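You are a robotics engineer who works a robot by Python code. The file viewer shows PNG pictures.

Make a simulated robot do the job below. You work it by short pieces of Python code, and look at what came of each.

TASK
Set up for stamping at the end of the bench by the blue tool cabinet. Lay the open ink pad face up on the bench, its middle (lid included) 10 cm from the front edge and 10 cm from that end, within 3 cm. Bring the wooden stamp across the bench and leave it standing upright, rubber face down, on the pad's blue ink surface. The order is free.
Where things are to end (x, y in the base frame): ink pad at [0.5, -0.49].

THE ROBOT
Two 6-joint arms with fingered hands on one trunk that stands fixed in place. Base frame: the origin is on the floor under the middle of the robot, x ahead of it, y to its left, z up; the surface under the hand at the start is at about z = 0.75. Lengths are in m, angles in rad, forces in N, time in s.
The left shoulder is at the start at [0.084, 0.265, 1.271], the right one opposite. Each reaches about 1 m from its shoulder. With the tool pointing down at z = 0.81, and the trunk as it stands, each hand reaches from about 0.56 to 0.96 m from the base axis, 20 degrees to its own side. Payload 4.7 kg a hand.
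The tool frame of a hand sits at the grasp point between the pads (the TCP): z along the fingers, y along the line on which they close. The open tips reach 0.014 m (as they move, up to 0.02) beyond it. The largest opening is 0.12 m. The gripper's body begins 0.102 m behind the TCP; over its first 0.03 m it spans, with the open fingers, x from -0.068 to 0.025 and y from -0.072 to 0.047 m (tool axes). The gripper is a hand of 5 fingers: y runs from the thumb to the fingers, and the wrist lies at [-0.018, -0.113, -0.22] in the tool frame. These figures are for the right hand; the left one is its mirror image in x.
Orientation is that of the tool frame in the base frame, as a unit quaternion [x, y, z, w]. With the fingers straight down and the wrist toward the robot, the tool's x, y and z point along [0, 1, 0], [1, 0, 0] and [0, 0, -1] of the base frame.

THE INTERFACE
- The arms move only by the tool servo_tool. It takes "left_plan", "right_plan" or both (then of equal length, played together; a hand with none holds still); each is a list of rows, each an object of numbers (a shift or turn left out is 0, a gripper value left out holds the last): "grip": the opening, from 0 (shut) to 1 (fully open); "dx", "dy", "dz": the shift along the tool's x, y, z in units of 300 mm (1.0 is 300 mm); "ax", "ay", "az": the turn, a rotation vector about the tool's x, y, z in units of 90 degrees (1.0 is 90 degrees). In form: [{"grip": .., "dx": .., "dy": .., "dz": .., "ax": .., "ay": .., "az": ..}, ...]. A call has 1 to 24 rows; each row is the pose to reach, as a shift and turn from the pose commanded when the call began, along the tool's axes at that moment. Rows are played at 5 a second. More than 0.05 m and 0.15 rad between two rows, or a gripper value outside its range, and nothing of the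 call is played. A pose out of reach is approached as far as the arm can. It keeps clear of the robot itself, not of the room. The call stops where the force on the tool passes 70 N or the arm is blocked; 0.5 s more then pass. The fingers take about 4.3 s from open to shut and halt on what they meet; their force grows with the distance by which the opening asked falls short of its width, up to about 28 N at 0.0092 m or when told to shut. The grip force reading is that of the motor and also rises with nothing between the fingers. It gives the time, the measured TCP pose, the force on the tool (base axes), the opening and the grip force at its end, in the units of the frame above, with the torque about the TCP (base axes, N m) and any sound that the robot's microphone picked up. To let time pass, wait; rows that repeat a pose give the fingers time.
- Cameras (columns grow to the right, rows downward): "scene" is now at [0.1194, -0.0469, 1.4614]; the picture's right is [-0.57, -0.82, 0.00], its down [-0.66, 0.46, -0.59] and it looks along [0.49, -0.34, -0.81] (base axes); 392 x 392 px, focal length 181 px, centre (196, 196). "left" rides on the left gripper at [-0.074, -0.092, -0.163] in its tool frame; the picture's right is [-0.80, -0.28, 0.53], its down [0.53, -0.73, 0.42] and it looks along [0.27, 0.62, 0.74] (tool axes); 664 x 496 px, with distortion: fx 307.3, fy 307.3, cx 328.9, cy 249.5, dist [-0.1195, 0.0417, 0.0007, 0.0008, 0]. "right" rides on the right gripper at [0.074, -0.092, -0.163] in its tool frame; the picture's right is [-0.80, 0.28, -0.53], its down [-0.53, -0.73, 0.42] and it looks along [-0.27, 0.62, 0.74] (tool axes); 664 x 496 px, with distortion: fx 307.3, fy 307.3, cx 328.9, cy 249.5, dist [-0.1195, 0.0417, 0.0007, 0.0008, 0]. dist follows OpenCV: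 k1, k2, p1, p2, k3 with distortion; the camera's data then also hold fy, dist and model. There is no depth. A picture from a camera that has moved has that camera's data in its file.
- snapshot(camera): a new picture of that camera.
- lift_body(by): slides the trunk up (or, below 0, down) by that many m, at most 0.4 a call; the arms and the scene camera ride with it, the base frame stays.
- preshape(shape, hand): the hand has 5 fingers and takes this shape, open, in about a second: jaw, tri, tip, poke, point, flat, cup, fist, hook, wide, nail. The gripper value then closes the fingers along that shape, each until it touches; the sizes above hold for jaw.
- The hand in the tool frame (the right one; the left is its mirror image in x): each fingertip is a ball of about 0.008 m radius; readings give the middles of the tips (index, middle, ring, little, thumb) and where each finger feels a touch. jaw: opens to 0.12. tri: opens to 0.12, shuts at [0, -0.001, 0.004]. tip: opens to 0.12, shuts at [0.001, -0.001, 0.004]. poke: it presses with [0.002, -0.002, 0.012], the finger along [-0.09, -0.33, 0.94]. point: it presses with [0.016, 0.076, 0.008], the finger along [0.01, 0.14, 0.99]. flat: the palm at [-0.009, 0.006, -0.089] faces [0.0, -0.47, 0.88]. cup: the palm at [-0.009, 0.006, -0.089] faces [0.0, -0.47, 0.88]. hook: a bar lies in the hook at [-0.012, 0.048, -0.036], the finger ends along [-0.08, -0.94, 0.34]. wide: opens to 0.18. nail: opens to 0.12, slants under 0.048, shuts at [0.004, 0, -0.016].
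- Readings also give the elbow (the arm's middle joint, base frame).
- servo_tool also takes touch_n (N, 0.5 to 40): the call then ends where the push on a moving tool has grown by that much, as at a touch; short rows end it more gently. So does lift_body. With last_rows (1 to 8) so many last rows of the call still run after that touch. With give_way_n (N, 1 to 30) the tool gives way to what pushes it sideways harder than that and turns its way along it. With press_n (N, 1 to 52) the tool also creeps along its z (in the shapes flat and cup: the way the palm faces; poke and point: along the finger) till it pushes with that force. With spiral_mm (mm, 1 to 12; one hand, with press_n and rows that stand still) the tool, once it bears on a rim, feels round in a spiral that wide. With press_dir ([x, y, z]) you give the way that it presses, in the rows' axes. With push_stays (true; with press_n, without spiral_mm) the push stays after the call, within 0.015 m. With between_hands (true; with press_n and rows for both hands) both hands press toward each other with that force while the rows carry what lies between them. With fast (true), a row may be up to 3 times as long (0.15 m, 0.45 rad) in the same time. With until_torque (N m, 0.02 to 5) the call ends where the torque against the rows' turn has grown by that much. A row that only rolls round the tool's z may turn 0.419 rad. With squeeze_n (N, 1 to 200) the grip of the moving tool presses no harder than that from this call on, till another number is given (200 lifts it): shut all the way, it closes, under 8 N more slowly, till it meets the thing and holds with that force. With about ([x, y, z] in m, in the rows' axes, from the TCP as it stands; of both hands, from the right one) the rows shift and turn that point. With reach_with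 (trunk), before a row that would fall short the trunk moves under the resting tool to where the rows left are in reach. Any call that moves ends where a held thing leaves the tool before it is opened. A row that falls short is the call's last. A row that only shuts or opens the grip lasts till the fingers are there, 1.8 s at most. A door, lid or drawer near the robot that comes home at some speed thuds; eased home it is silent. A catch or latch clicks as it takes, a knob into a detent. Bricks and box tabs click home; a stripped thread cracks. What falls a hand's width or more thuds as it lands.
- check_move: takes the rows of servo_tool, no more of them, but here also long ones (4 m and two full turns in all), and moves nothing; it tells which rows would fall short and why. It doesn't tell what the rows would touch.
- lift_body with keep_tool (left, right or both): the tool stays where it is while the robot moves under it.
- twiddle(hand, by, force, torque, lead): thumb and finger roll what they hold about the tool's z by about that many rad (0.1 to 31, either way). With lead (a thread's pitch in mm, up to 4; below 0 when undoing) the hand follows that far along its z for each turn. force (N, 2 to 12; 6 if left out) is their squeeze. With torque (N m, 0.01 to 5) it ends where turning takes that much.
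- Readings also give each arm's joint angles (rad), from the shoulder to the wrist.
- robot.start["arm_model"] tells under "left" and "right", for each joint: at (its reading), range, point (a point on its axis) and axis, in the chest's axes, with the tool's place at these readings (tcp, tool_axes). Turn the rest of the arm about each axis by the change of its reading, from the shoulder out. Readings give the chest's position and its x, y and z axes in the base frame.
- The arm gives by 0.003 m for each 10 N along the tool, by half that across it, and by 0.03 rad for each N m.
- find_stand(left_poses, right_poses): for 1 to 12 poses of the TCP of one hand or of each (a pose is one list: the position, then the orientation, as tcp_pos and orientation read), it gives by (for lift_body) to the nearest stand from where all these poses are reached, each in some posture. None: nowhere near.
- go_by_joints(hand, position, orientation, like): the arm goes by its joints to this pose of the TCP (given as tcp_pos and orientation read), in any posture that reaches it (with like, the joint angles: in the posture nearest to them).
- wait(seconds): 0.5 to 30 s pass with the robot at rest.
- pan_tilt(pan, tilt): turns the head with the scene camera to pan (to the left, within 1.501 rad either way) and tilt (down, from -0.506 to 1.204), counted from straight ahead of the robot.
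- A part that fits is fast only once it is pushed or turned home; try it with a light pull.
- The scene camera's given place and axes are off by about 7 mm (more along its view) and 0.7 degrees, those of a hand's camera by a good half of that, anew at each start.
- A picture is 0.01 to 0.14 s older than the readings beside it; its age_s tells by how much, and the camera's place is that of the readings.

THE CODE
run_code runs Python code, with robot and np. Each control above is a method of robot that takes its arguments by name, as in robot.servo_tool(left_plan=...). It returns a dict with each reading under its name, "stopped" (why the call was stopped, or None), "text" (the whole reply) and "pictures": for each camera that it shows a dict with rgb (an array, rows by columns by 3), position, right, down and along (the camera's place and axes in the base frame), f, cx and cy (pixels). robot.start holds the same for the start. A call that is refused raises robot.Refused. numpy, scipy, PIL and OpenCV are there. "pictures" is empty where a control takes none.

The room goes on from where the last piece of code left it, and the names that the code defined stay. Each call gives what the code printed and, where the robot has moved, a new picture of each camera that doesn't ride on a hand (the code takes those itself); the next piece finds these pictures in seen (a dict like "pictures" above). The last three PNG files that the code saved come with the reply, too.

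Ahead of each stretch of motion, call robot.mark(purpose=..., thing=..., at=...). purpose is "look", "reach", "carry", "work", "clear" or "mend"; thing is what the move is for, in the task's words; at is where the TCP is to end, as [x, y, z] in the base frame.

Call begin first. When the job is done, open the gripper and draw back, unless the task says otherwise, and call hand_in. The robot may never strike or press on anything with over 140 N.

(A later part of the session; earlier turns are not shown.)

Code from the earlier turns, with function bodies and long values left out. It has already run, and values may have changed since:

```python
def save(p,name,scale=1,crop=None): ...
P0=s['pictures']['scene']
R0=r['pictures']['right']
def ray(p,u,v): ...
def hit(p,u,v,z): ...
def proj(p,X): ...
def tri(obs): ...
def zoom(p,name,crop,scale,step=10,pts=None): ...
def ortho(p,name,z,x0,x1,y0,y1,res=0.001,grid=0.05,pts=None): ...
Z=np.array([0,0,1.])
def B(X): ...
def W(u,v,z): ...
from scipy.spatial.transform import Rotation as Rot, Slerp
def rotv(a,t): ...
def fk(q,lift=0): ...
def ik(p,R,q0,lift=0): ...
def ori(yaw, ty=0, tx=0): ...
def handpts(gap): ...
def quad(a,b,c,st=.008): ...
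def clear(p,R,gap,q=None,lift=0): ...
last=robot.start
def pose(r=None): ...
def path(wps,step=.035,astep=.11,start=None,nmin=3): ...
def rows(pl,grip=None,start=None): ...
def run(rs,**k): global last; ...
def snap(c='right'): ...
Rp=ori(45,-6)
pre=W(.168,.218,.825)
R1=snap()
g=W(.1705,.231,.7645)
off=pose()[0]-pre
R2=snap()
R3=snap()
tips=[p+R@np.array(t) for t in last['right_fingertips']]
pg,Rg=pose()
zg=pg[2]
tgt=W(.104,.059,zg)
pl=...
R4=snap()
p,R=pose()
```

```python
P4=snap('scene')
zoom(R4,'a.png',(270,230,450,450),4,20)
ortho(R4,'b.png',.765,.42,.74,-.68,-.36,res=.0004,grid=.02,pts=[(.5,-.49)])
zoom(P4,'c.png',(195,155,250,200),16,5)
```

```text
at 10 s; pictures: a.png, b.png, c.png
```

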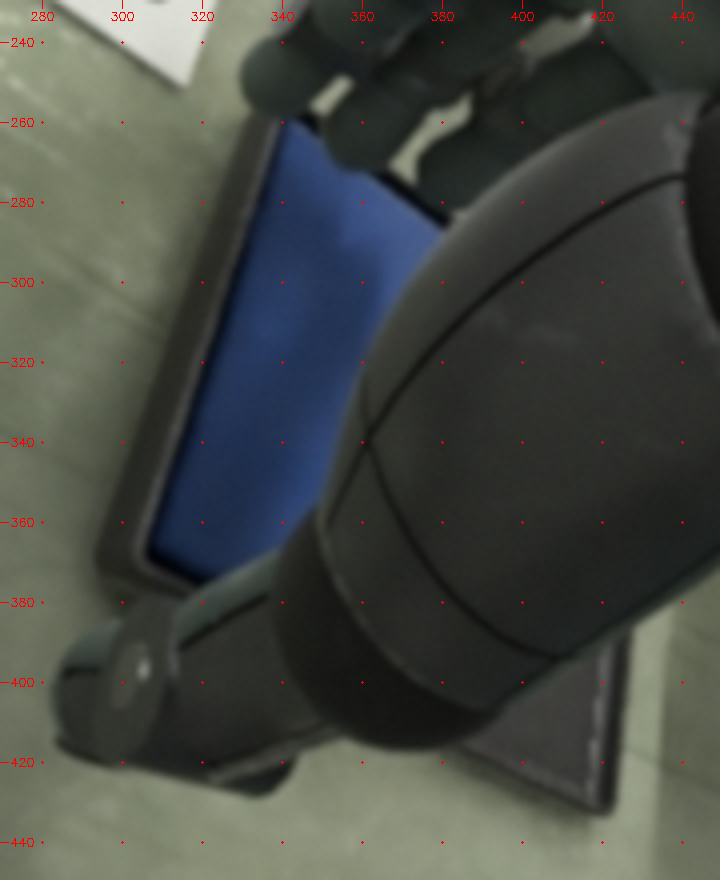

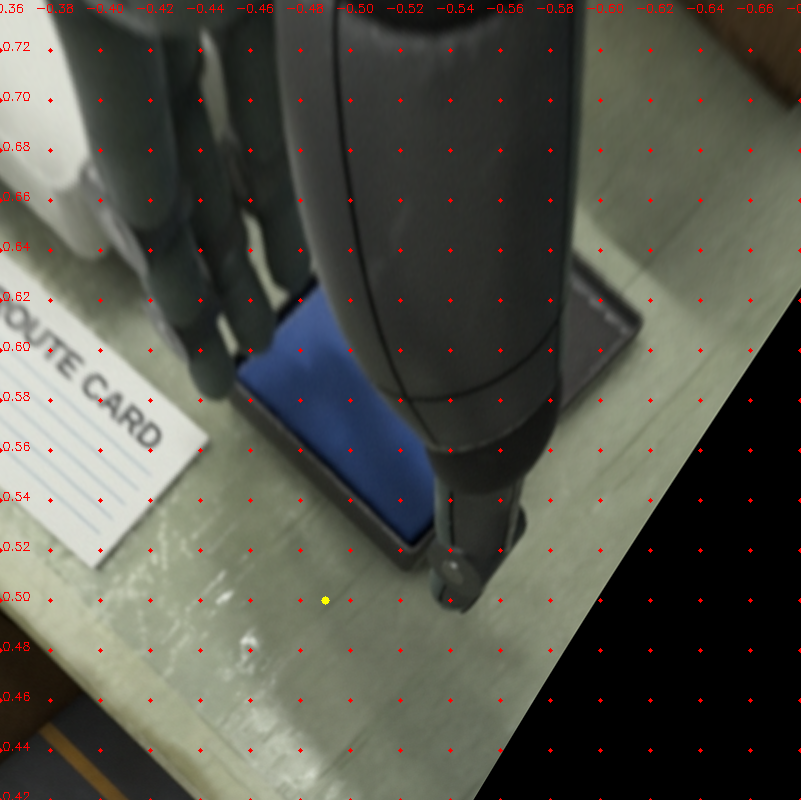

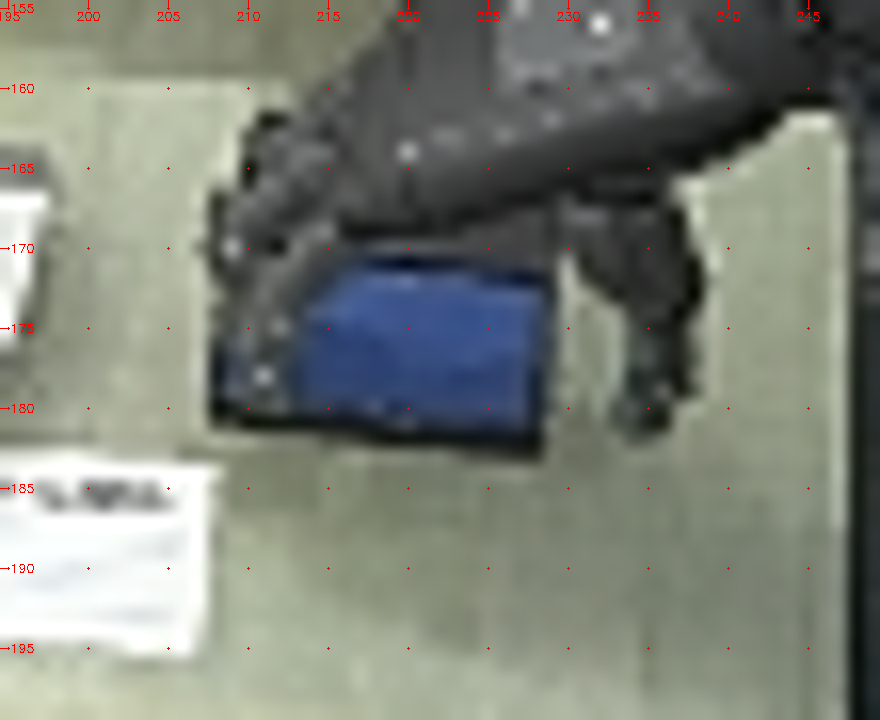

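```python
for nm,p_,pts in (('R2',R2,[(317.5,227.5),(256.5,370.5),(318.5,234.5),(263,366),(383,278.5),(418,452)]),('R3',R3,[(317,228),(255.5,371.5),(318.5,235),(262,367),(383,278.5),(417.5,454)]),('R4',R4,[(339,254),(303,370),(341.5,259),(308,365),(382,283),(422.5,433)])):
    print(nm,[B(hit(p_,*uv,.765))[:2] for uv in pts[:5]],B(hit(p_,*pts[5],.756)))
for a,b,c in (((275,223.3),(289.5,264.7),(317.5,227.5)),((298,287.5),(235.5,382),(256.5,370.5)),((277.5,226),(290,270.5),(318.5,234.5)),((299.3,284.7),(242,378.5),(263,366)),((295,290.5),(231,387.5),(246,377))):
    X,e=tri([(R0,*a),(R1,*b),(R2,*c)]); print(B(X),np.round(e,4))
```

```text
R2 [array([0.2228, 0.2016]), array([0.1172, 0.2028]), array([0.2181, 0.2045]), array([0.1208, 0.2052]), array([0.2237, 0.27  ])] [0.1193 0.3461 0.756 ]
R3 [array([0.2218, 0.2014]), array([0.1164, 0.2026]), array([0.2174, 0.2046]), array([0.1199, 0.2049]), array([0.2234, 0.2699])] [0.1177 0.3457 0.756 ]
R4 [array([0.2005, 0.1306]), array([0.0972, 0.1347]), array([0.1977, 0.1346]), array([0.102 , 0.1371]), array([0.2052, 0.1845])] [0.1014 0.2772 0.756 ]
[0.2234 0.2008 0.7642] [0.0009 0.001  0.001 ]
[0.1186 0.2045 0.7569] [0.0016 0.0015 0.0014]
[0.2184 0.2034 0.7646] [0.0011 0.0011 0.0011]
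[0.1217 0.2062 0.7603] [0.0017 0.0015 0.0009]
[0.1179 0.2086 0.7384] [0.0004 0.0005 0.0002]
at 10 s; pictures: none, as the robot has not moved
```

```python
Rp2=ori(46.2,-2); g=W(.1512,.168,.7642)
robot.mark(purpose='mend',thing='ink pad',at=[float(x) for x in g])
pl=path([(W(.149,.161,.791),Rp2),(W(.1512,.168,.778),Rp2),(g,Rp2)],step=.012)
run(rows(pl,1.0),touch_n=4)
R5=snap(); p,R=pose(); tips=[p+R@np.array(t) for t in last['right_fingertips']]; print(B(p),[B(t) for t in tips])
zoom(R5,'a.png',(200,180,450,480),3,20,pts=tips)
```

```text
time: 13.5
right_tcp_pos: [0.5792, -0.5118, 0.7648]
right_orientation: [0.374, 0.927, -0.005, 0.017]
right_contact_force: [-0.2, 0.3, 0.1]
right_torque: [-0.01, 0.02, 0.01]
right_finger_gap: 0.1144
right_grasp_force: 0.2
right_shape: jaw
right_fingertips: [[0.0067, 0.068, 0.0043], [-0.0131, 0.0684, 0.005], [-0.0328, 0.0694, -0.0005], [-0.05, 0.0628, -0.0203], [-0.0006, -0.069, 0.003]]
right_joint angles: [0.192, 0.791, 0.0, 1.449, 1.257, -1.211, -0.911]
right_elbow: [0.1814, -0.5646, 0.978]
right joints allow a turn about the tool's z of: [2.618, -1.222]
trunk travel left (down, up): [-0.743, 0.197]
chest position: [0.0044, -0.0015, 1.2667]
chest axes: [[1.0, 0.0, -0.004], [0.0, 1.0, 0.0012], [0.004, -0.0012, 1.0]]
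[0.1492 0.168  0.7648] [array([0.2171, 0.1597, 0.7605]), array([0.218 , 0.1795, 0.7605]), array([0.2195, 0.1989, 0.7667]), array([0.2132, 0.2156, 0.7871]), array([0.0803, 0.1704, 0.7616])]
at 13 s; pictures: scene, a.png
```

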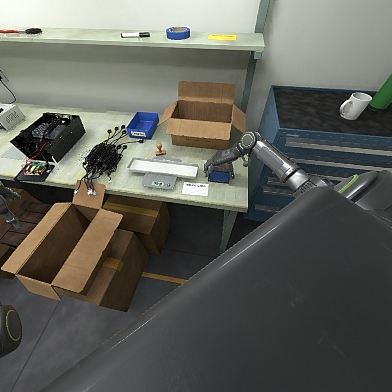

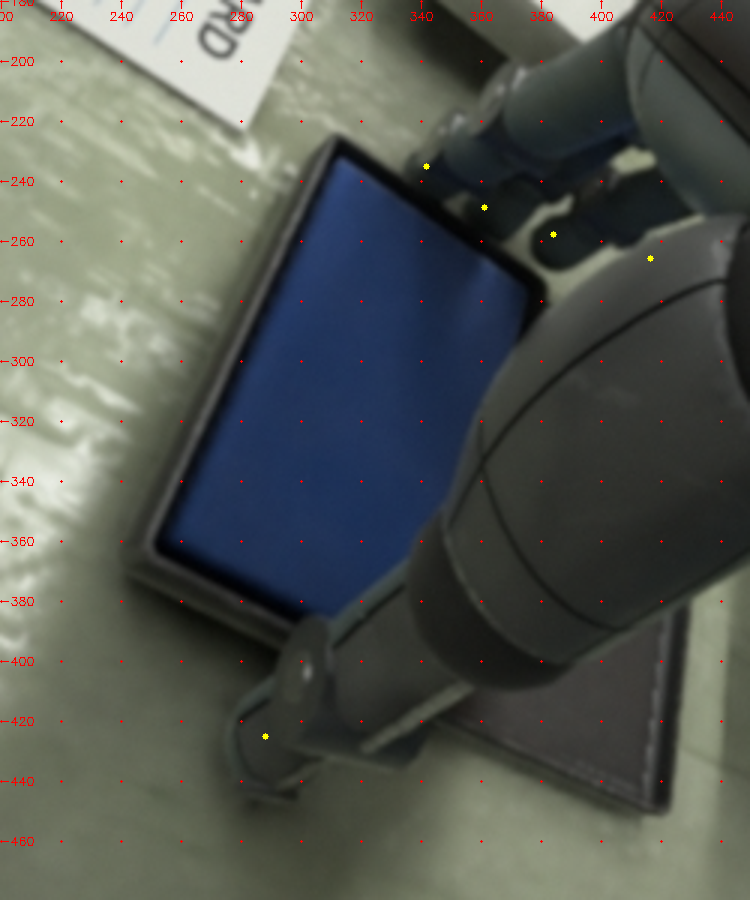

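```python
print([B(hit(R5,*uv,.765))[:2] for uv in [(311.5,223.5),(248,363),(313,231),(255,358.5),(382.5,274.5)]],B(hit(R5,421.5,451,.757)))
run([{'grip':.8,'dz':.001/.3}]*2,squeeze_n=8)
pg,Rg=pose(); zg=pg[2]; print(B(pg))
if .103<last['right_finger_gap']<.113 and last['right_grasp_force']>4:
    tgt=W(.103,.0615,zg); Re=Rot.from_euler('z',-1.3,degrees=True).as_matrix()@Rg
    robot.mark(purpose='carry',thing='ink pad',at=[float(x) for x in tgt])
    pl=path([(W(.122,.153,zg),Rg),(W(.107,.115,zg),Re),(tgt,Re)],step=.011)
    print(len(pl)); run(rows(pl))
R6=snap(); p,R=pose(); print(B(p)); save(R6,'a.png',1.5); P6=snap('scene'); zoom(P6,'b.png',(140,110,290,240),6)
```

```text
[array([0.2036, 0.1326]), array([0.0981, 0.1353]), array([0.1986, 0.1361]), array([0.1018, 0.1377]), array([0.2051, 0.2025])] [0.1008 0.2762 0.757 ]
time: 14.4
right_tcp_pos: [0.5793, -0.5103, 0.7642]
right_orientation: [0.374, 0.927, -0.005, 0.017]
right_contact_force: [0.6, -0.6, 1.9]
right_torque: [0.03, 0.02, -0.05]
right_finger_gap: 0.1105
right_grasp_force: 7.8
right_shape: jaw
right_fingertips: [[0.0071, 0.0646, 0.0053], [-0.0126, 0.0638, 0.0051], [-0.0328, 0.0624, -0.0001], [-0.0511, 0.0593, -0.0192], [0.0008, -0.0601, 0.004]]
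right_touch: [[0.0076, 0.0553, -0.0022], [-0.0105, 0.0628, 0.0111], [-0.0301, 0.0557, -0.0015], -, [-0.0001, -0.0543, -0.0008]]
right_joint angles: [0.194, 0.787, 0.0, 1.445, 1.257, -1.211, -0.913]
right_elbow: [0.1796, -0.5646, 0.9783]
right joints allow a turn about the tool's z of: [2.618, -1.222]
trunk travel left (down, up): [-0.743, 0.197]
chest position: [0.0041, -0.0014, 1.2668]
chest axes: [[1.0, -0.0001, -0.0037], [0.0001, 1.0, 0.0011], [0.0037, -0.0011, 1.0]]
[0.1504 0.167  0.7642]
14
time: 17.8
right_tcp_pos: [0.4724, -0.47, 0.7647]
right_orientation: [0.382, 0.924, -0.005, 0.016]
right_contact_force: [0.4, 0.3, 0.1]
right_torque: [-0.02, -0.03, -0.01]
right_finger_gap: 0.1055
right_grasp_force: 7.7
right_shape: jaw
right_fingertips: [[0.0083, 0.0621, 0.0031], [-0.0131, 0.0628, 0.0054], [-0.0328, 0.0624, -0.0001], [-0.0503, 0.0591, -0.0177], [0.0, -0.0617, 0.0038]]
right_touch: [[0.008, 0.0564, -0.0006], [-0.0136, 0.0565, 0.0049], [-0.0299, 0.0553, 0.0005], -, [0.0001, -0.0545, -0.0013]]
right_joint angles: [-0.084, 0.84, 0.0, 1.82, 1.218, -1.119, -0.71]
right_elbow: [0.0692, -0.5854, 0.9782]
right joints allow a turn about the tool's z of: [2.269, -1.222]
trunk travel left (down, up): [-0.743, 0.197]
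chest position: [0.0046, -0.0019, 1.2666]
chest axes: [[1.0, 0.0, -0.0035], [0.0, 1.0, 0.0012], [0.0035, -0.0012, 1.0]]
[0.1025 0.0632 0.7647]
at 18 s; pictures: scene, a.png, b.png
```

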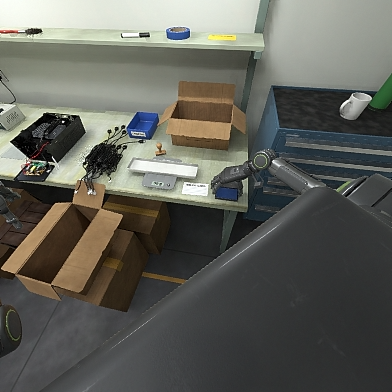

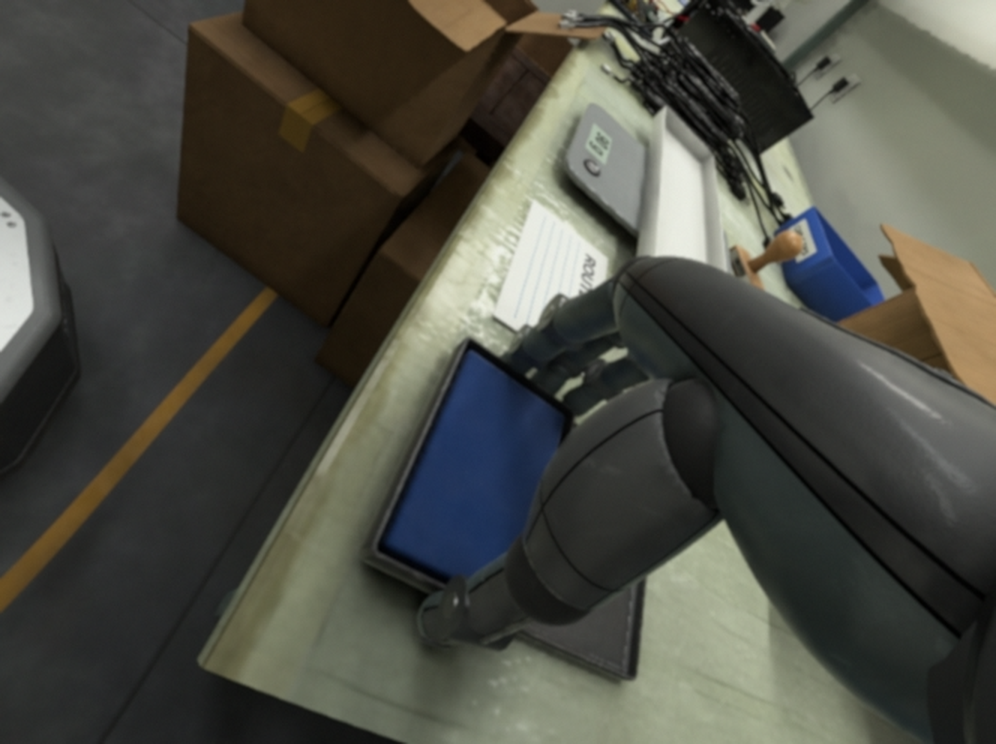

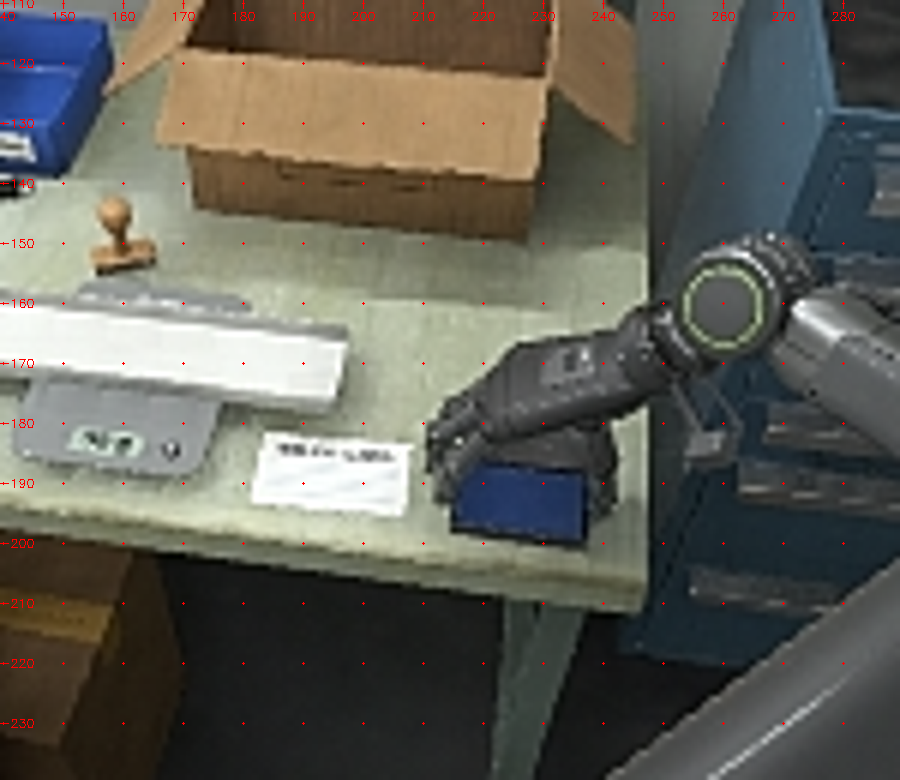

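```python
print('corner',hit(R6,203/1.5,665/1.5,.75))
FL=hit(R6,468/1.5,336/1.5,.765);FR=hit(R6,372/1.5,552/1.5,.765);LB=hit(R6,635/1.5,680/1.5,.757)
print(B(FL),B(FR),B(LB),'middle',(FL+LB)/2,B((FL+LB)/2))
zoom(R6,'a.png',(475,140,555,200),12)
zoom(R4,'b.png',(435,135,515,195),12)
zoom(R2,'c.png',(390,110,490,190),10)
K0=np.array([.922,-.354,.812])
for yaw,ty,tx in ((20,-28,-6),(20,-25,-8),(15,-25,-10),(25,-30,-5),(20,-35,0),(15,-20,-10)):
    R=ori(yaw,ty,tx); p=K0-R@np.array([-.003,0,0.])
    q,e=ik(p,R,[.8,.4,0,1.,0,-1.,0]); R2_=ori(yaw-28,ty,tx); q2,e2=ik(W(.103,.063,.826),R2_,[0,.5,0,1.9,0,-1.,0])
    print(yaw,ty,tx,np.round(clear(p,R,.06,q),3),np.round(q,2),round(e,4),np.round(q2,2),round(e2,4),fk(q2)[2][3])
```

```text
corner [ 0.3576 -0.496   0.75  ]
[0.159  0.0284 0.765 ] [0.0508 0.03   0.765 ] [0.0525 0.1718 0.757 ] middle [ 0.5006 -0.494   0.761 ] [0.1058 0.1001 0.761 ]
20 -28 -6 [0.039 0.044] [ 0.89  0.25  0.    0.67  0.04 -0.7  -0.35] 0.0 [-0.08  0.38  0.    2.26 -0.2  -1.5   0.08] 0.0 [ 0.0652 -0.4243  0.8693]
20 -25 -8 [0.035 0.043] [ 0.88  0.27  0.    0.69  0.13 -0.68 -0.38] 0.0 [-0.11  0.42  0.    2.27 -0.15 -1.46  0.15] 0.0 [ 0.0543 -0.4392  0.8758]
15 -25 -10 [0.034 0.041] [ 0.87  0.25  0.    0.71 -0.   -0.68 -0.21] 0.0 [-0.1   0.36  0.    2.26 -0.25 -1.46  0.19] 0.0 [ 0.0568 -0.4174  0.8668]
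25 -30 -5 [0.04  0.045] [ 0.88  0.26  0.    0.69  0.11 -0.69 -0.49] 0.0 [-0.1   0.39  0.    2.26 -0.16 -1.47  0.01] 0.0 [ 0.0592 -0.4303  0.8718]
20 -35 0 [0.041 0.044] [ 0.95  0.22  0.    0.57 -0.16 -0.72 -0.31] 0.0 [-0.02  0.3   0.    2.22 -0.33 -1.6  -0.09] 0.0 [ 0.093  -0.3916  0.8584]
15 -20 -10 [0.029 0.042] [ 0.88  0.28  0.    0.68  0.15 -0.68 -0.27] 0.0 [-0.12  0.44  0.    2.27 -0.13 -1.45  0.29] 0.0 [ 0.0509 -0.4479  0.8799]
at 18 s; pictures: a.png, b.png, c.png
```

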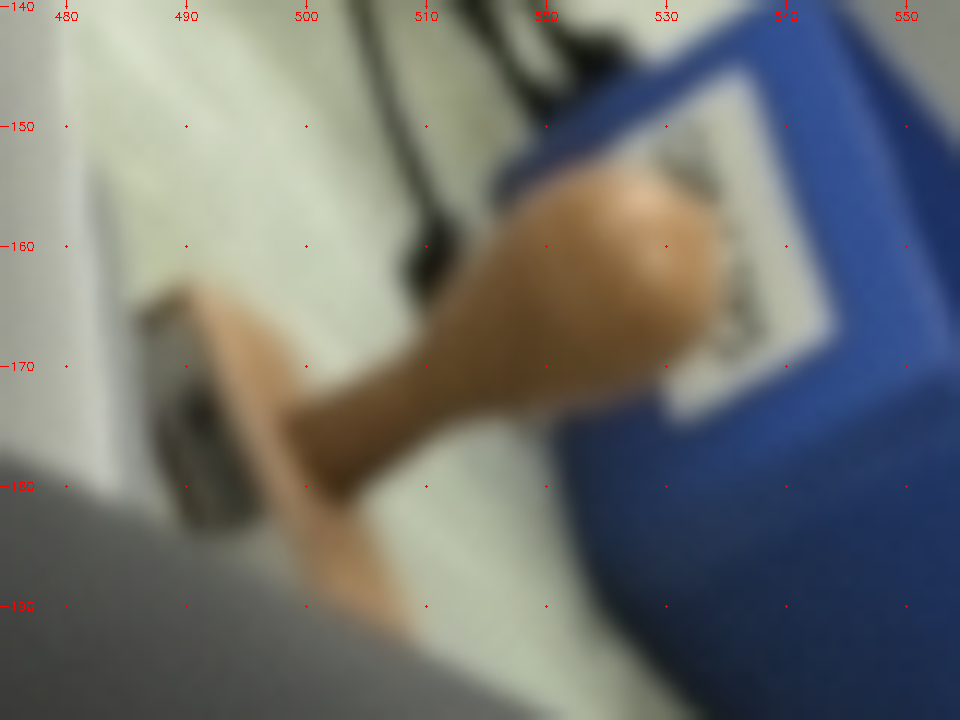

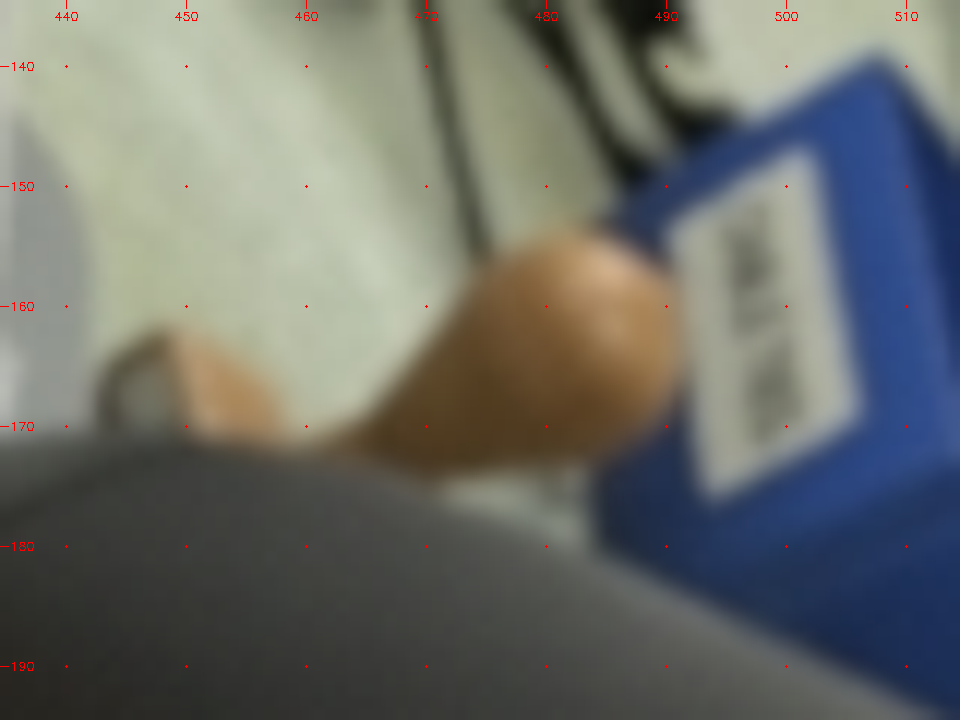

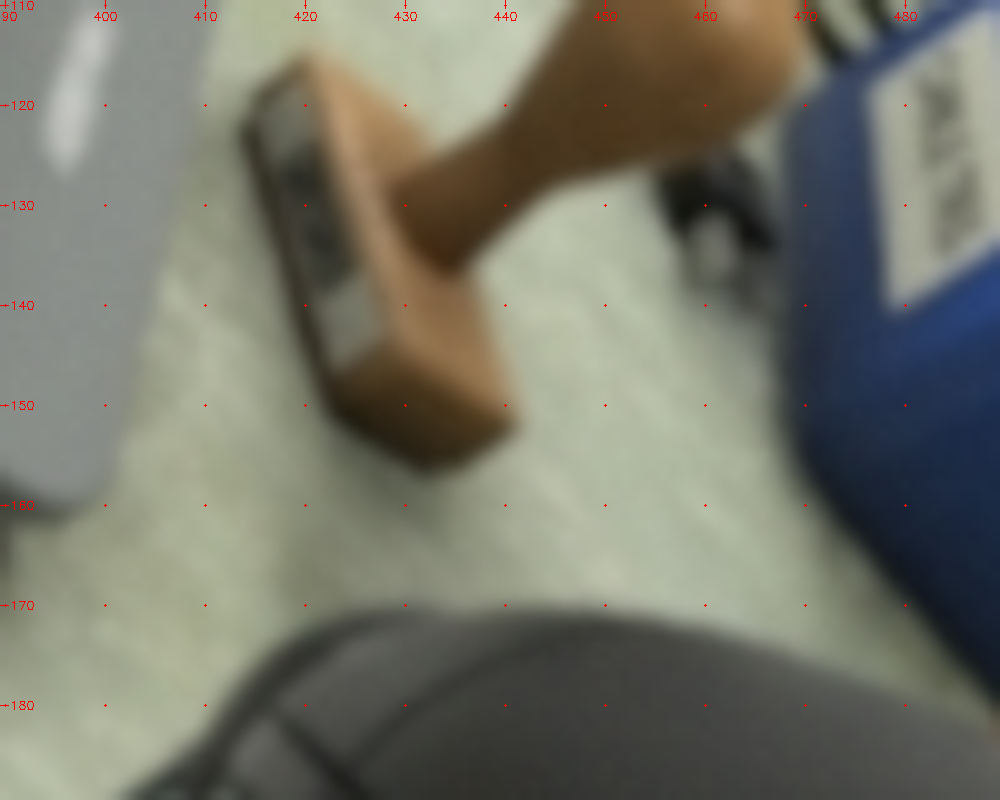

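```python
obs=[(R0,284,80.5),(R1,427,146.5),(R6,525,163),(R4,482,163),(P0,159,145.7)]
K0,e=tri(obs); print(K0,B(K0),np.round(e,4))
Rs=ori(20,-27,-7); kin=np.array([-.003,0,0.]); gs=K0-Rs@kin; pre=gs-.055*Rs[:,2]
print(gs,pre,B(pre))
p,R=pose(); b=B(p)
pl=path([(W(b[0],b[1],.80),R),(W(.16,.075,.86),ori(42,-6,-1)),(W(.36,.16,.885),ori(29,-19,-5)),(W(.47,.235,.878),ori(21,-26,-7)),(pre,Rs)],step=.036)
gr=np.interp(np.arange(len(pl)),[3,len(pl)-3],[1,.55])
q=np.array(last['right_joint angles'])
for (p_,R_),g_ in zip(pl,gr):
    q,e=ik(p_,R_,q); print(B(p_),np.round(clear(p_,R_,g_*.12,q),3),np.round(q,2),round(e,4))
print(robot.check_move(right_plan=rows(pl,gr))['text'])
```

```text
[ 0.9225 -0.3526  0.8119] [0.5055 0.2956 0.8119] [0.0016 0.0018 0.0022 0.0012 0.0055]
[ 0.9217 -0.35    0.8105] [ 0.9075 -0.3286  0.8591] [0.5117 0.268  0.8591]
[0.1025 0.0632 0.7772] [0.083 0.014] [-0.08  0.86  0.    1.83  1.23 -1.13 -0.69] 0.0
[0.1025 0.0632 0.7999] [0.087 0.037] [-0.07  0.91  0.    1.87  1.25 -1.13 -0.64] 0.0
[0.1178 0.0658 0.8309] [0.082 0.067] [-0.04  0.93  0.    1.93  1.23 -1.15 -0.55] 0.0
[0.1487 0.072  0.8552] [0.075 0.091] [ 0.03  0.9   0.    1.98  1.14 -1.21 -0.45] 0.0
[0.1771 0.0802 0.8645] [0.069 0.1  ] [ 0.1   0.84  0.    1.98  1.05 -1.26 -0.4 ] 0.0
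[0.2077 0.0906 0.871 ] [0.072 0.106] [ 0.16  0.77  0.    1.97  0.95 -1.31 -0.37] 0.0
[0.2407 0.1029 0.8764] [0.076 0.111] [ 0.23  0.69  0.    1.95  0.83 -1.36 -0.36] 0.0
[0.2748 0.1171 0.8804] [0.079 0.114] [ 0.3   0.6   0.    1.91  0.71 -1.39 -0.36] 0.0
[0.3088 0.1326 0.8832] [0.077 0.117] [ 0.36  0.53  0.    1.85  0.6  -1.39 -0.37] 0.0
[0.3414 0.1494 0.8847] [0.078 0.118] [ 0.42  0.46  0.    1.78  0.49 -1.37 -0.39] 0.0
[0.3717 0.1671 0.8849] [0.076 0.117] [ 0.48  0.4   0.    1.69  0.39 -1.33 -0.39] 0.0
[0.4015 0.1862 0.884 ] [0.059 0.116] [ 0.54  0.35  0.    1.59  0.28 -1.28 -0.39] 0.0
[0.4308 0.2063 0.8821] [0.039 0.114] [ 0.6   0.3   0.    1.47  0.18 -1.21 -0.38] 0.0
[0.4592 0.2269 0.8793] [0.031 0.111] [ 0.67  0.27  0.    1.33  0.11 -1.13 -0.36] 0.0
[0.4861 0.2474 0.8732] [0.044 0.106] [ 0.75  0.26  0.    1.17  0.06 -1.04 -0.34] 0.0
[0.5033 0.2611 0.8641] [0.051 0.096] [ 0.8   0.25  0.    1.03  0.04 -0.95 -0.33] 0.0
[0.5117 0.268  0.8591] [0.05  0.091] [ 0.83  0.24  0.    0.95  0.04 -0.9  -0.33] 0.0
every row is in reach
right fingertips at the last pose, as now bent (base frame): [[0.966, -0.303, 0.857], [0.972, -0.321, 0.866], [0.975, -0.336, 0.879], [0.972, -0.346, 0.903], [0.852, -0.351, 0.846]]
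at 18 s; pictures: scene
```

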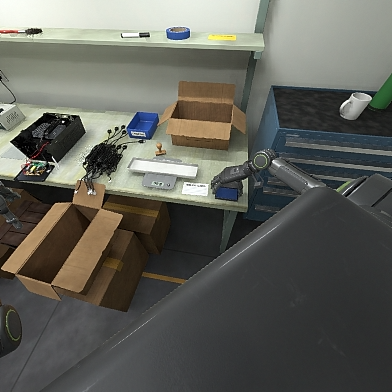

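```python
p,R=pose(); up=p+.035*Z
robot.mark(purpose='clear',thing='ink pad',at=[float(x) for x in up])
run(rows([(p,R),(p+.008*Z,R),(p+.022*Z,R),(up,R)],1.0))
if last['stopped'] is None:
    robot.mark(purpose='reach',thing='wooden stamp',at=[float(x) for x in gs])
    pl=path([(W(.16,.072,.855),ori(42,-6,-1)),(W(.36,.145,.885),ori(29,-19,-5)),(W(.48,.222,.878),ori(21,-26,-7)),(pre,Rs)],step=.036)
    gr=np.interp(np.arange(len(pl)),[1,len(pl)-3],[1,.55])
    print(min(clear(p_,R_,g_*.12)[0] for (p_,R_),g_ in zip(pl,gr)))
    run(rows(pl,gr))
R7=snap(); P7=snap('scene'); p,R=pose(); tips=[p+R@np.array(t) for t in last['right_fingertips']]
save(R7,'a.png',1.5); zoom(R7,'b.png',(220,220,420,420),5,20,pts=tips+[K0]); zoom(P7,'c.png',(120,100,270,230),6)
```

```text
time: 20.6
right_tcp_pos: [0.4725, -0.4692, 0.7998]
right_orientation: [0.382, 0.924, -0.004, 0.015]
right_contact_force: [-0.7, 0.5, 0.2]
right_torque: [0.0, 0.01, 0.0]
right_finger_gap: 0.116
right_grasp_force: 0.1
right_shape: jaw
right_fingertips: [[0.0083, 0.0681, 0.0027], [-0.0135, 0.0676, 0.0058], [-0.0332, 0.0687, -0.0004], [-0.051, 0.0664, -0.0218], [-0.0003, -0.0691, 0.0017]]
right_joint angles: [-0.08, 0.911, 0.0, 1.885, 1.253, -1.124, -0.632]
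right_elbow: [0.0719, -0.6044, 1.0049]
right joints allow a turn about the tool's z of: [2.094, -1.222]
trunk travel left (down, up): [-0.743, 0.197]
chest position: [0.0046, -0.0019, 1.2666]
chest axes: [[1.0, 0.0, -0.0034], [0.0, 1.0, 0.0012], [0.0034, -0.0012, 1.0]]
0.04832318380309586
time: 24.5
right_tcp_pos: [0.9087, -0.3285, 0.8568]
right_orientation: [0.568, 0.788, -0.086, 0.223]
right_contact_force: [0.0, 0.1, -0.1]
right_torque: [-0.01, -0.01, 0.0]
right_finger_gap: 0.0659
right_grasp_force: 0.2
right_shape: jaw
right_fingertips: [[0.0068, 0.0418, 0.0055], [-0.0128, 0.042, 0.0046], [-0.0331, 0.0428, -0.0001], [-0.0507, 0.0437, -0.0144], [0.0006, -0.042, 0.0042]]
right_joint angles: [0.822, 0.244, 0.0, 0.981, 0.037, -0.922, -0.33]
right_elbow: [0.4231, -0.3191, 1.0119]
right joints allow a turn about the tool's z of: [1.222, -0.698]
trunk travel left (down, up): [-0.743, 0.197]
chest position: [0.0061, 0.0005, 1.2663]
chest axes: [[1.0, 0.0, -0.0052], [0.0, 1.0, 0.0], [0.0052, 0.0, 1.0]]
at 24 s; pictures: scene, a.png, b.png, c.png
```

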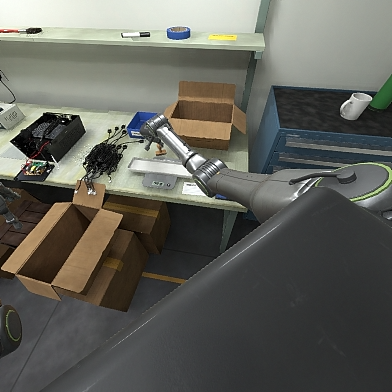

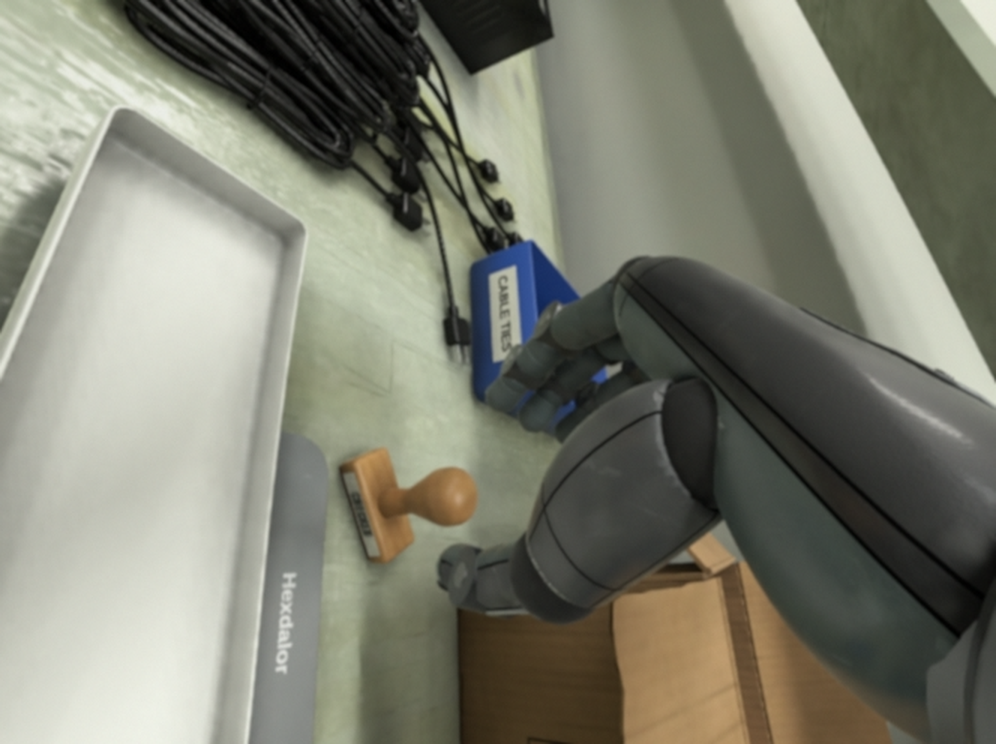

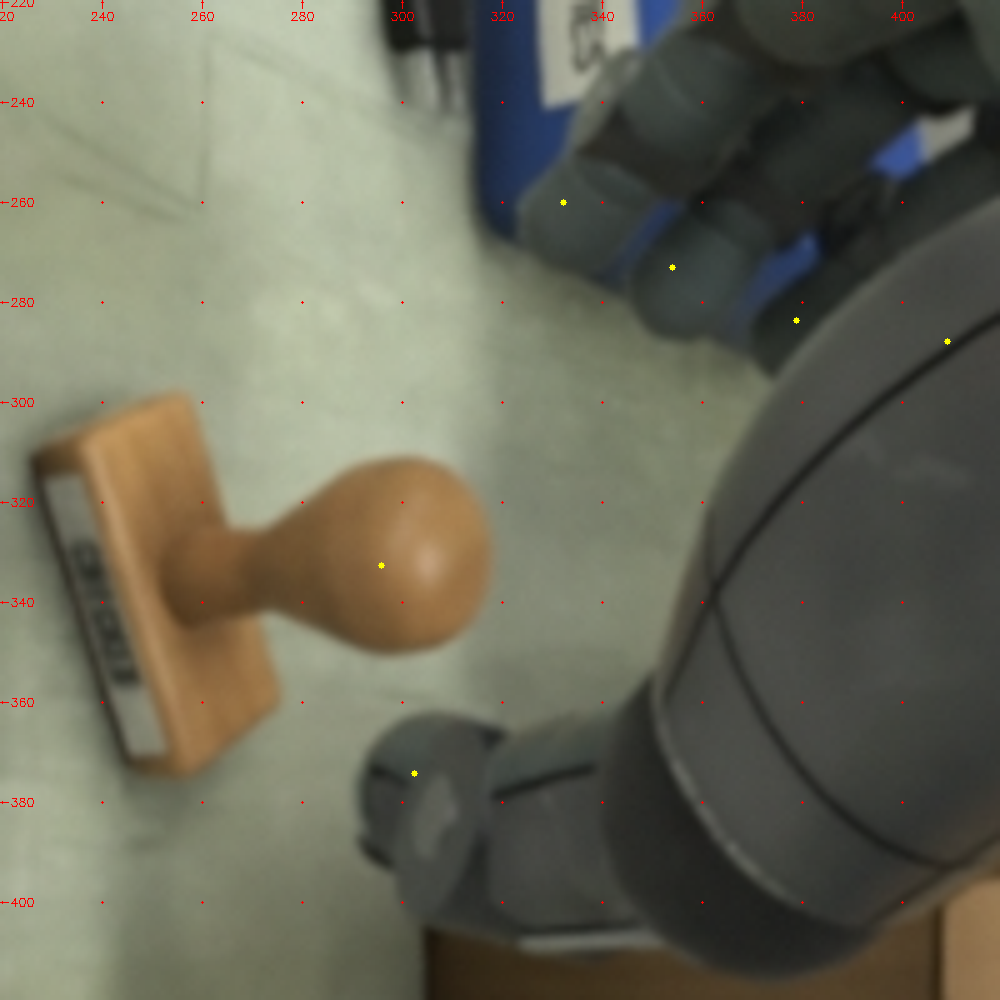

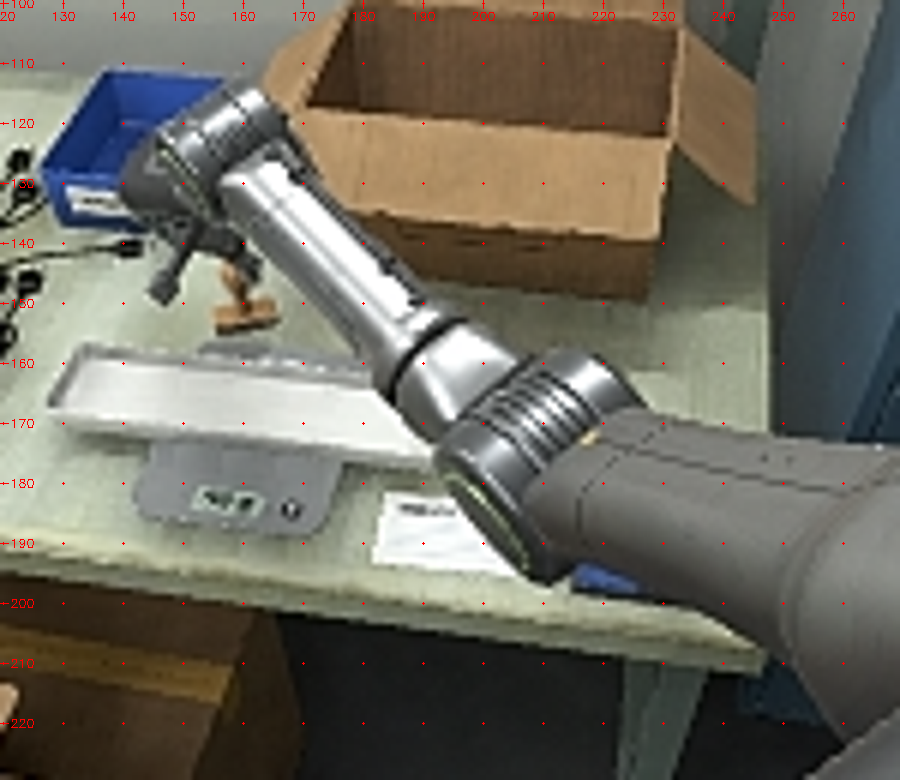

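```python
K1,e=tri([(R0,284,80.5),(R1,427,146.5),(R6,525,163),(R4,482,163)]+[(R7,298.7,330.7)]*4); print(K1,B(K1),np.round(e,4))
print('knob r',19.7/307.3*np.linalg.norm(K1-R7['position'])*.955)
cs=[hit(R7,*uv,.767) for uv in [(235,306),(257,297.3),(276,360),(257.5,375.5)]]; print(cs,np.mean(cs,0))
d=cs[0]-cs[3]+cs[1]-cs[2]; print(np.degrees(np.arctan2(d[1],d[0])),np.linalg.norm(d)/2)
print([hit(R7,*uv,.75) for uv in [(225.5,311),(245,373)]])
print(pose()[1].T@(K1-pose()[0]))
```

```text
[ 0.9249 -0.353   0.8126] [0.5069 0.2976 0.8126] [0.0019 0.0002 0.0016 0.0007 0.0004 0.0004 0.0004 0.0004]
knob r 0.01514041133825122
[array([ 0.9227, -0.3201,  0.767 ]), array([ 0.9491, -0.3295,  0.767 ]), array([ 0.9311, -0.3867,  0.767 ]), array([ 0.9051, -0.3791,  0.767 ])] [ 0.927  -0.3539  0.767 ]
72.90402297941176 0.06075627595674244
[array([ 0.9255, -0.3247,  0.75  ]), array([ 0.9083, -0.3792,  0.75  ])]
[-0.0053  0.0016  0.0528]
at 24 s; pictures: none, as the robot has not moved
```

```python
K=np.array([.9268,-.3525,.8123]); kin=np.array([-.003,0,.001]); gs=K-Rs@kin
robot.mark(purpose='reach',thing='wooden stamp',at=[float(x) for x in gs])
pl=path([(gs,Rs)],step=.015)
run(rows(pl,np.linspace(.53,.42,len(pl))))
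R8=snap(); p,R=pose(); tips=[p+R@np.array(t) for t in last['right_fingertips']]; print(R.T@(K-p))
zoom(R8,'b.png',(220,220,420,420),5,20,pts=tips+[K]); save(R8,'a.png',1.5)
```

```text
time: 27.2
right_tcp_pos: [0.9245, -0.3496, 0.8109]
right_orientation: [0.57, 0.784, -0.089, 0.227]
right_contact_force: [-0.1, 0.0, -1.3]
right_torque: [-0.03, 0.01, -0.05]
right_finger_gap: 0.0508
right_grasp_force: 0.0
right_shape: jaw
right_fingertips: [[0.0075, 0.0329, 0.0049], [-0.0121, 0.0341, 0.005], [-0.0331, 0.0335, -0.0001], [-0.0509, 0.0368, -0.015], [0.001, -0.0338, 0.0032]]
right_joint angles: [0.876, 0.257, 0.0, 0.716, 0.047, -0.71, -0.339]
right_elbow: [0.4352, -0.3205, 1.0327]
right joints allow a turn about the tool's z of: [0.873, -0.349]
trunk travel left (down, up): [-0.743, 0.197]
chest position: [0.0062, 0.0004, 1.2663]
chest axes: [[1.0, 0.0, -0.0052], [0.0, 1.0, 0.0001], [0.0052, -0.0001, 1.0]]
[-0.0037  0.0014  0.0005]
at 27 s; pictures: scene, b.png, a.png
```

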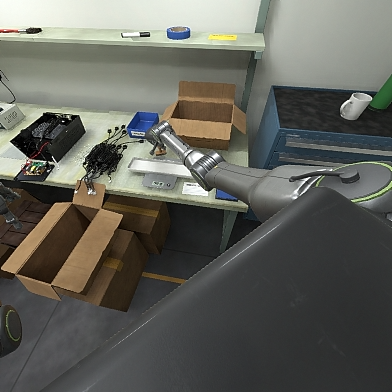

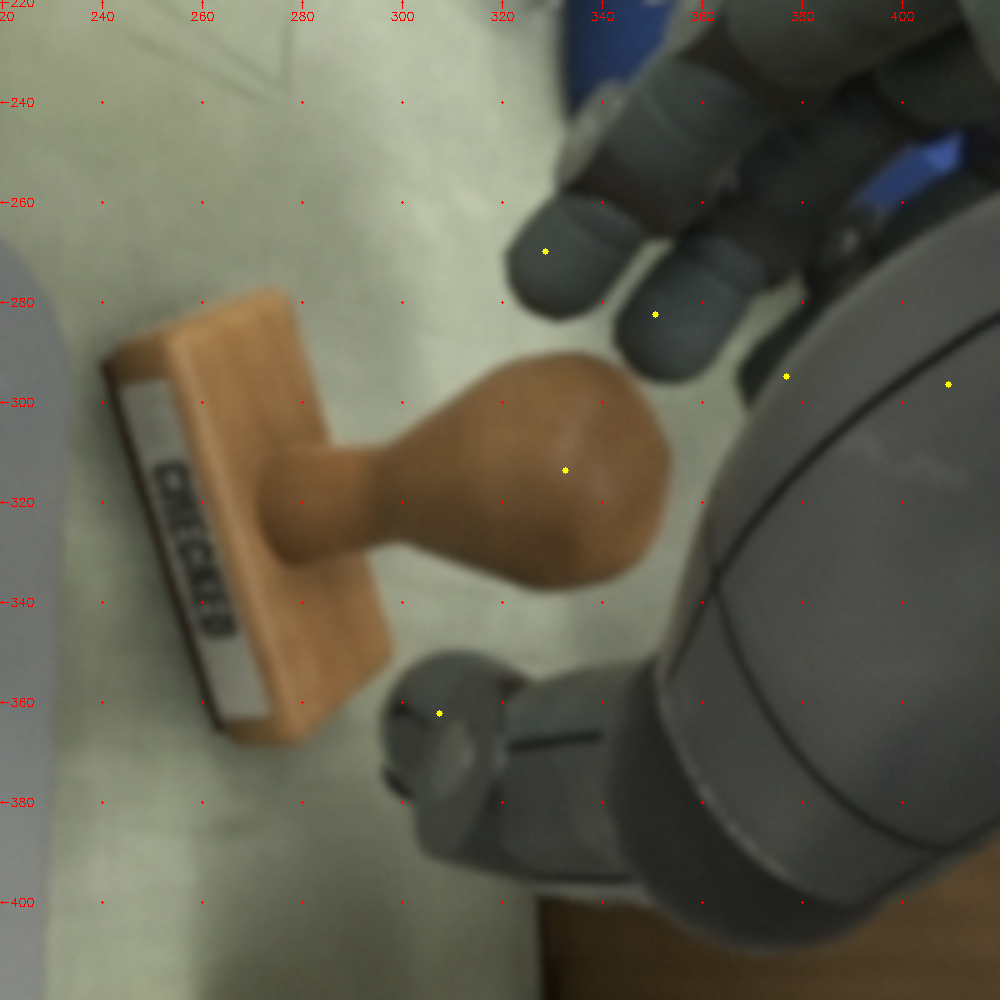

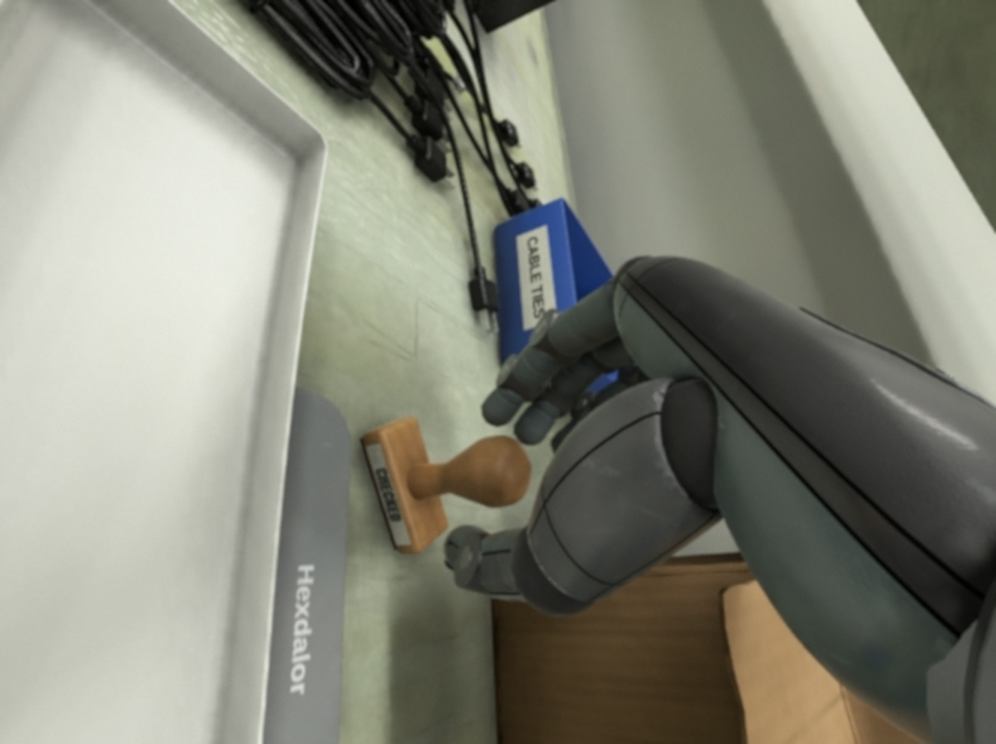

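```python
run([{'grip':.12}]*2,squeeze_n=10)
R9=snap(); p,R=pose(); tips=[p+R@np.array(t) for t in last['right_fingertips']]; print(R.T@(K-p))
zoom(R9,'b.png',(220,220,420,420),5,20,pts=tips+[K])
```

```text
time: 28.9
right_tcp_pos: [0.9248, -0.3493, 0.8108]
right_orientation: [0.57, 0.784, -0.089, 0.227]
right_contact_force: [-0.4, 0.0, 0.5]
right_mean force: [-0.06, -0.11, 0.34]
right_torque: [-0.01, 0.04, -0.03]
right_finger_gap: 0.0231
right_grasp_force: 8.4
right_shape: jaw
right_fingertips: [[0.0074, 0.02, 0.0058], [-0.0128, 0.0182, 0.0043], [-0.0333, 0.0128, -0.0006], [-0.0507, 0.0157, -0.0151], [0.0002, -0.022, 0.0026]]
right_touch: [[0.0051, 0.0143, 0.003], [-0.0085, 0.0125, 0.0032], -, -, [-0.0011, -0.0159, 0.0022]]
right_joint angles: [0.876, 0.257, 0.0, 0.716, 0.047, -0.71, -0.337]
right_elbow: [0.4352, -0.3205, 1.0327]
right joints allow a turn about the tool's z of: [0.873, -0.349]
trunk travel left (down, up): [-0.743, 0.197]
chest position: [0.0064, 0.0004, 1.2663]
chest axes: [[1.0, 0.0, -0.0054], [0.0, 1.0, 0.0], [0.0054, 0.0, 1.0]]
[-0.0039  0.001   0.0005]
at 29 s; pictures: scene, b.png
```

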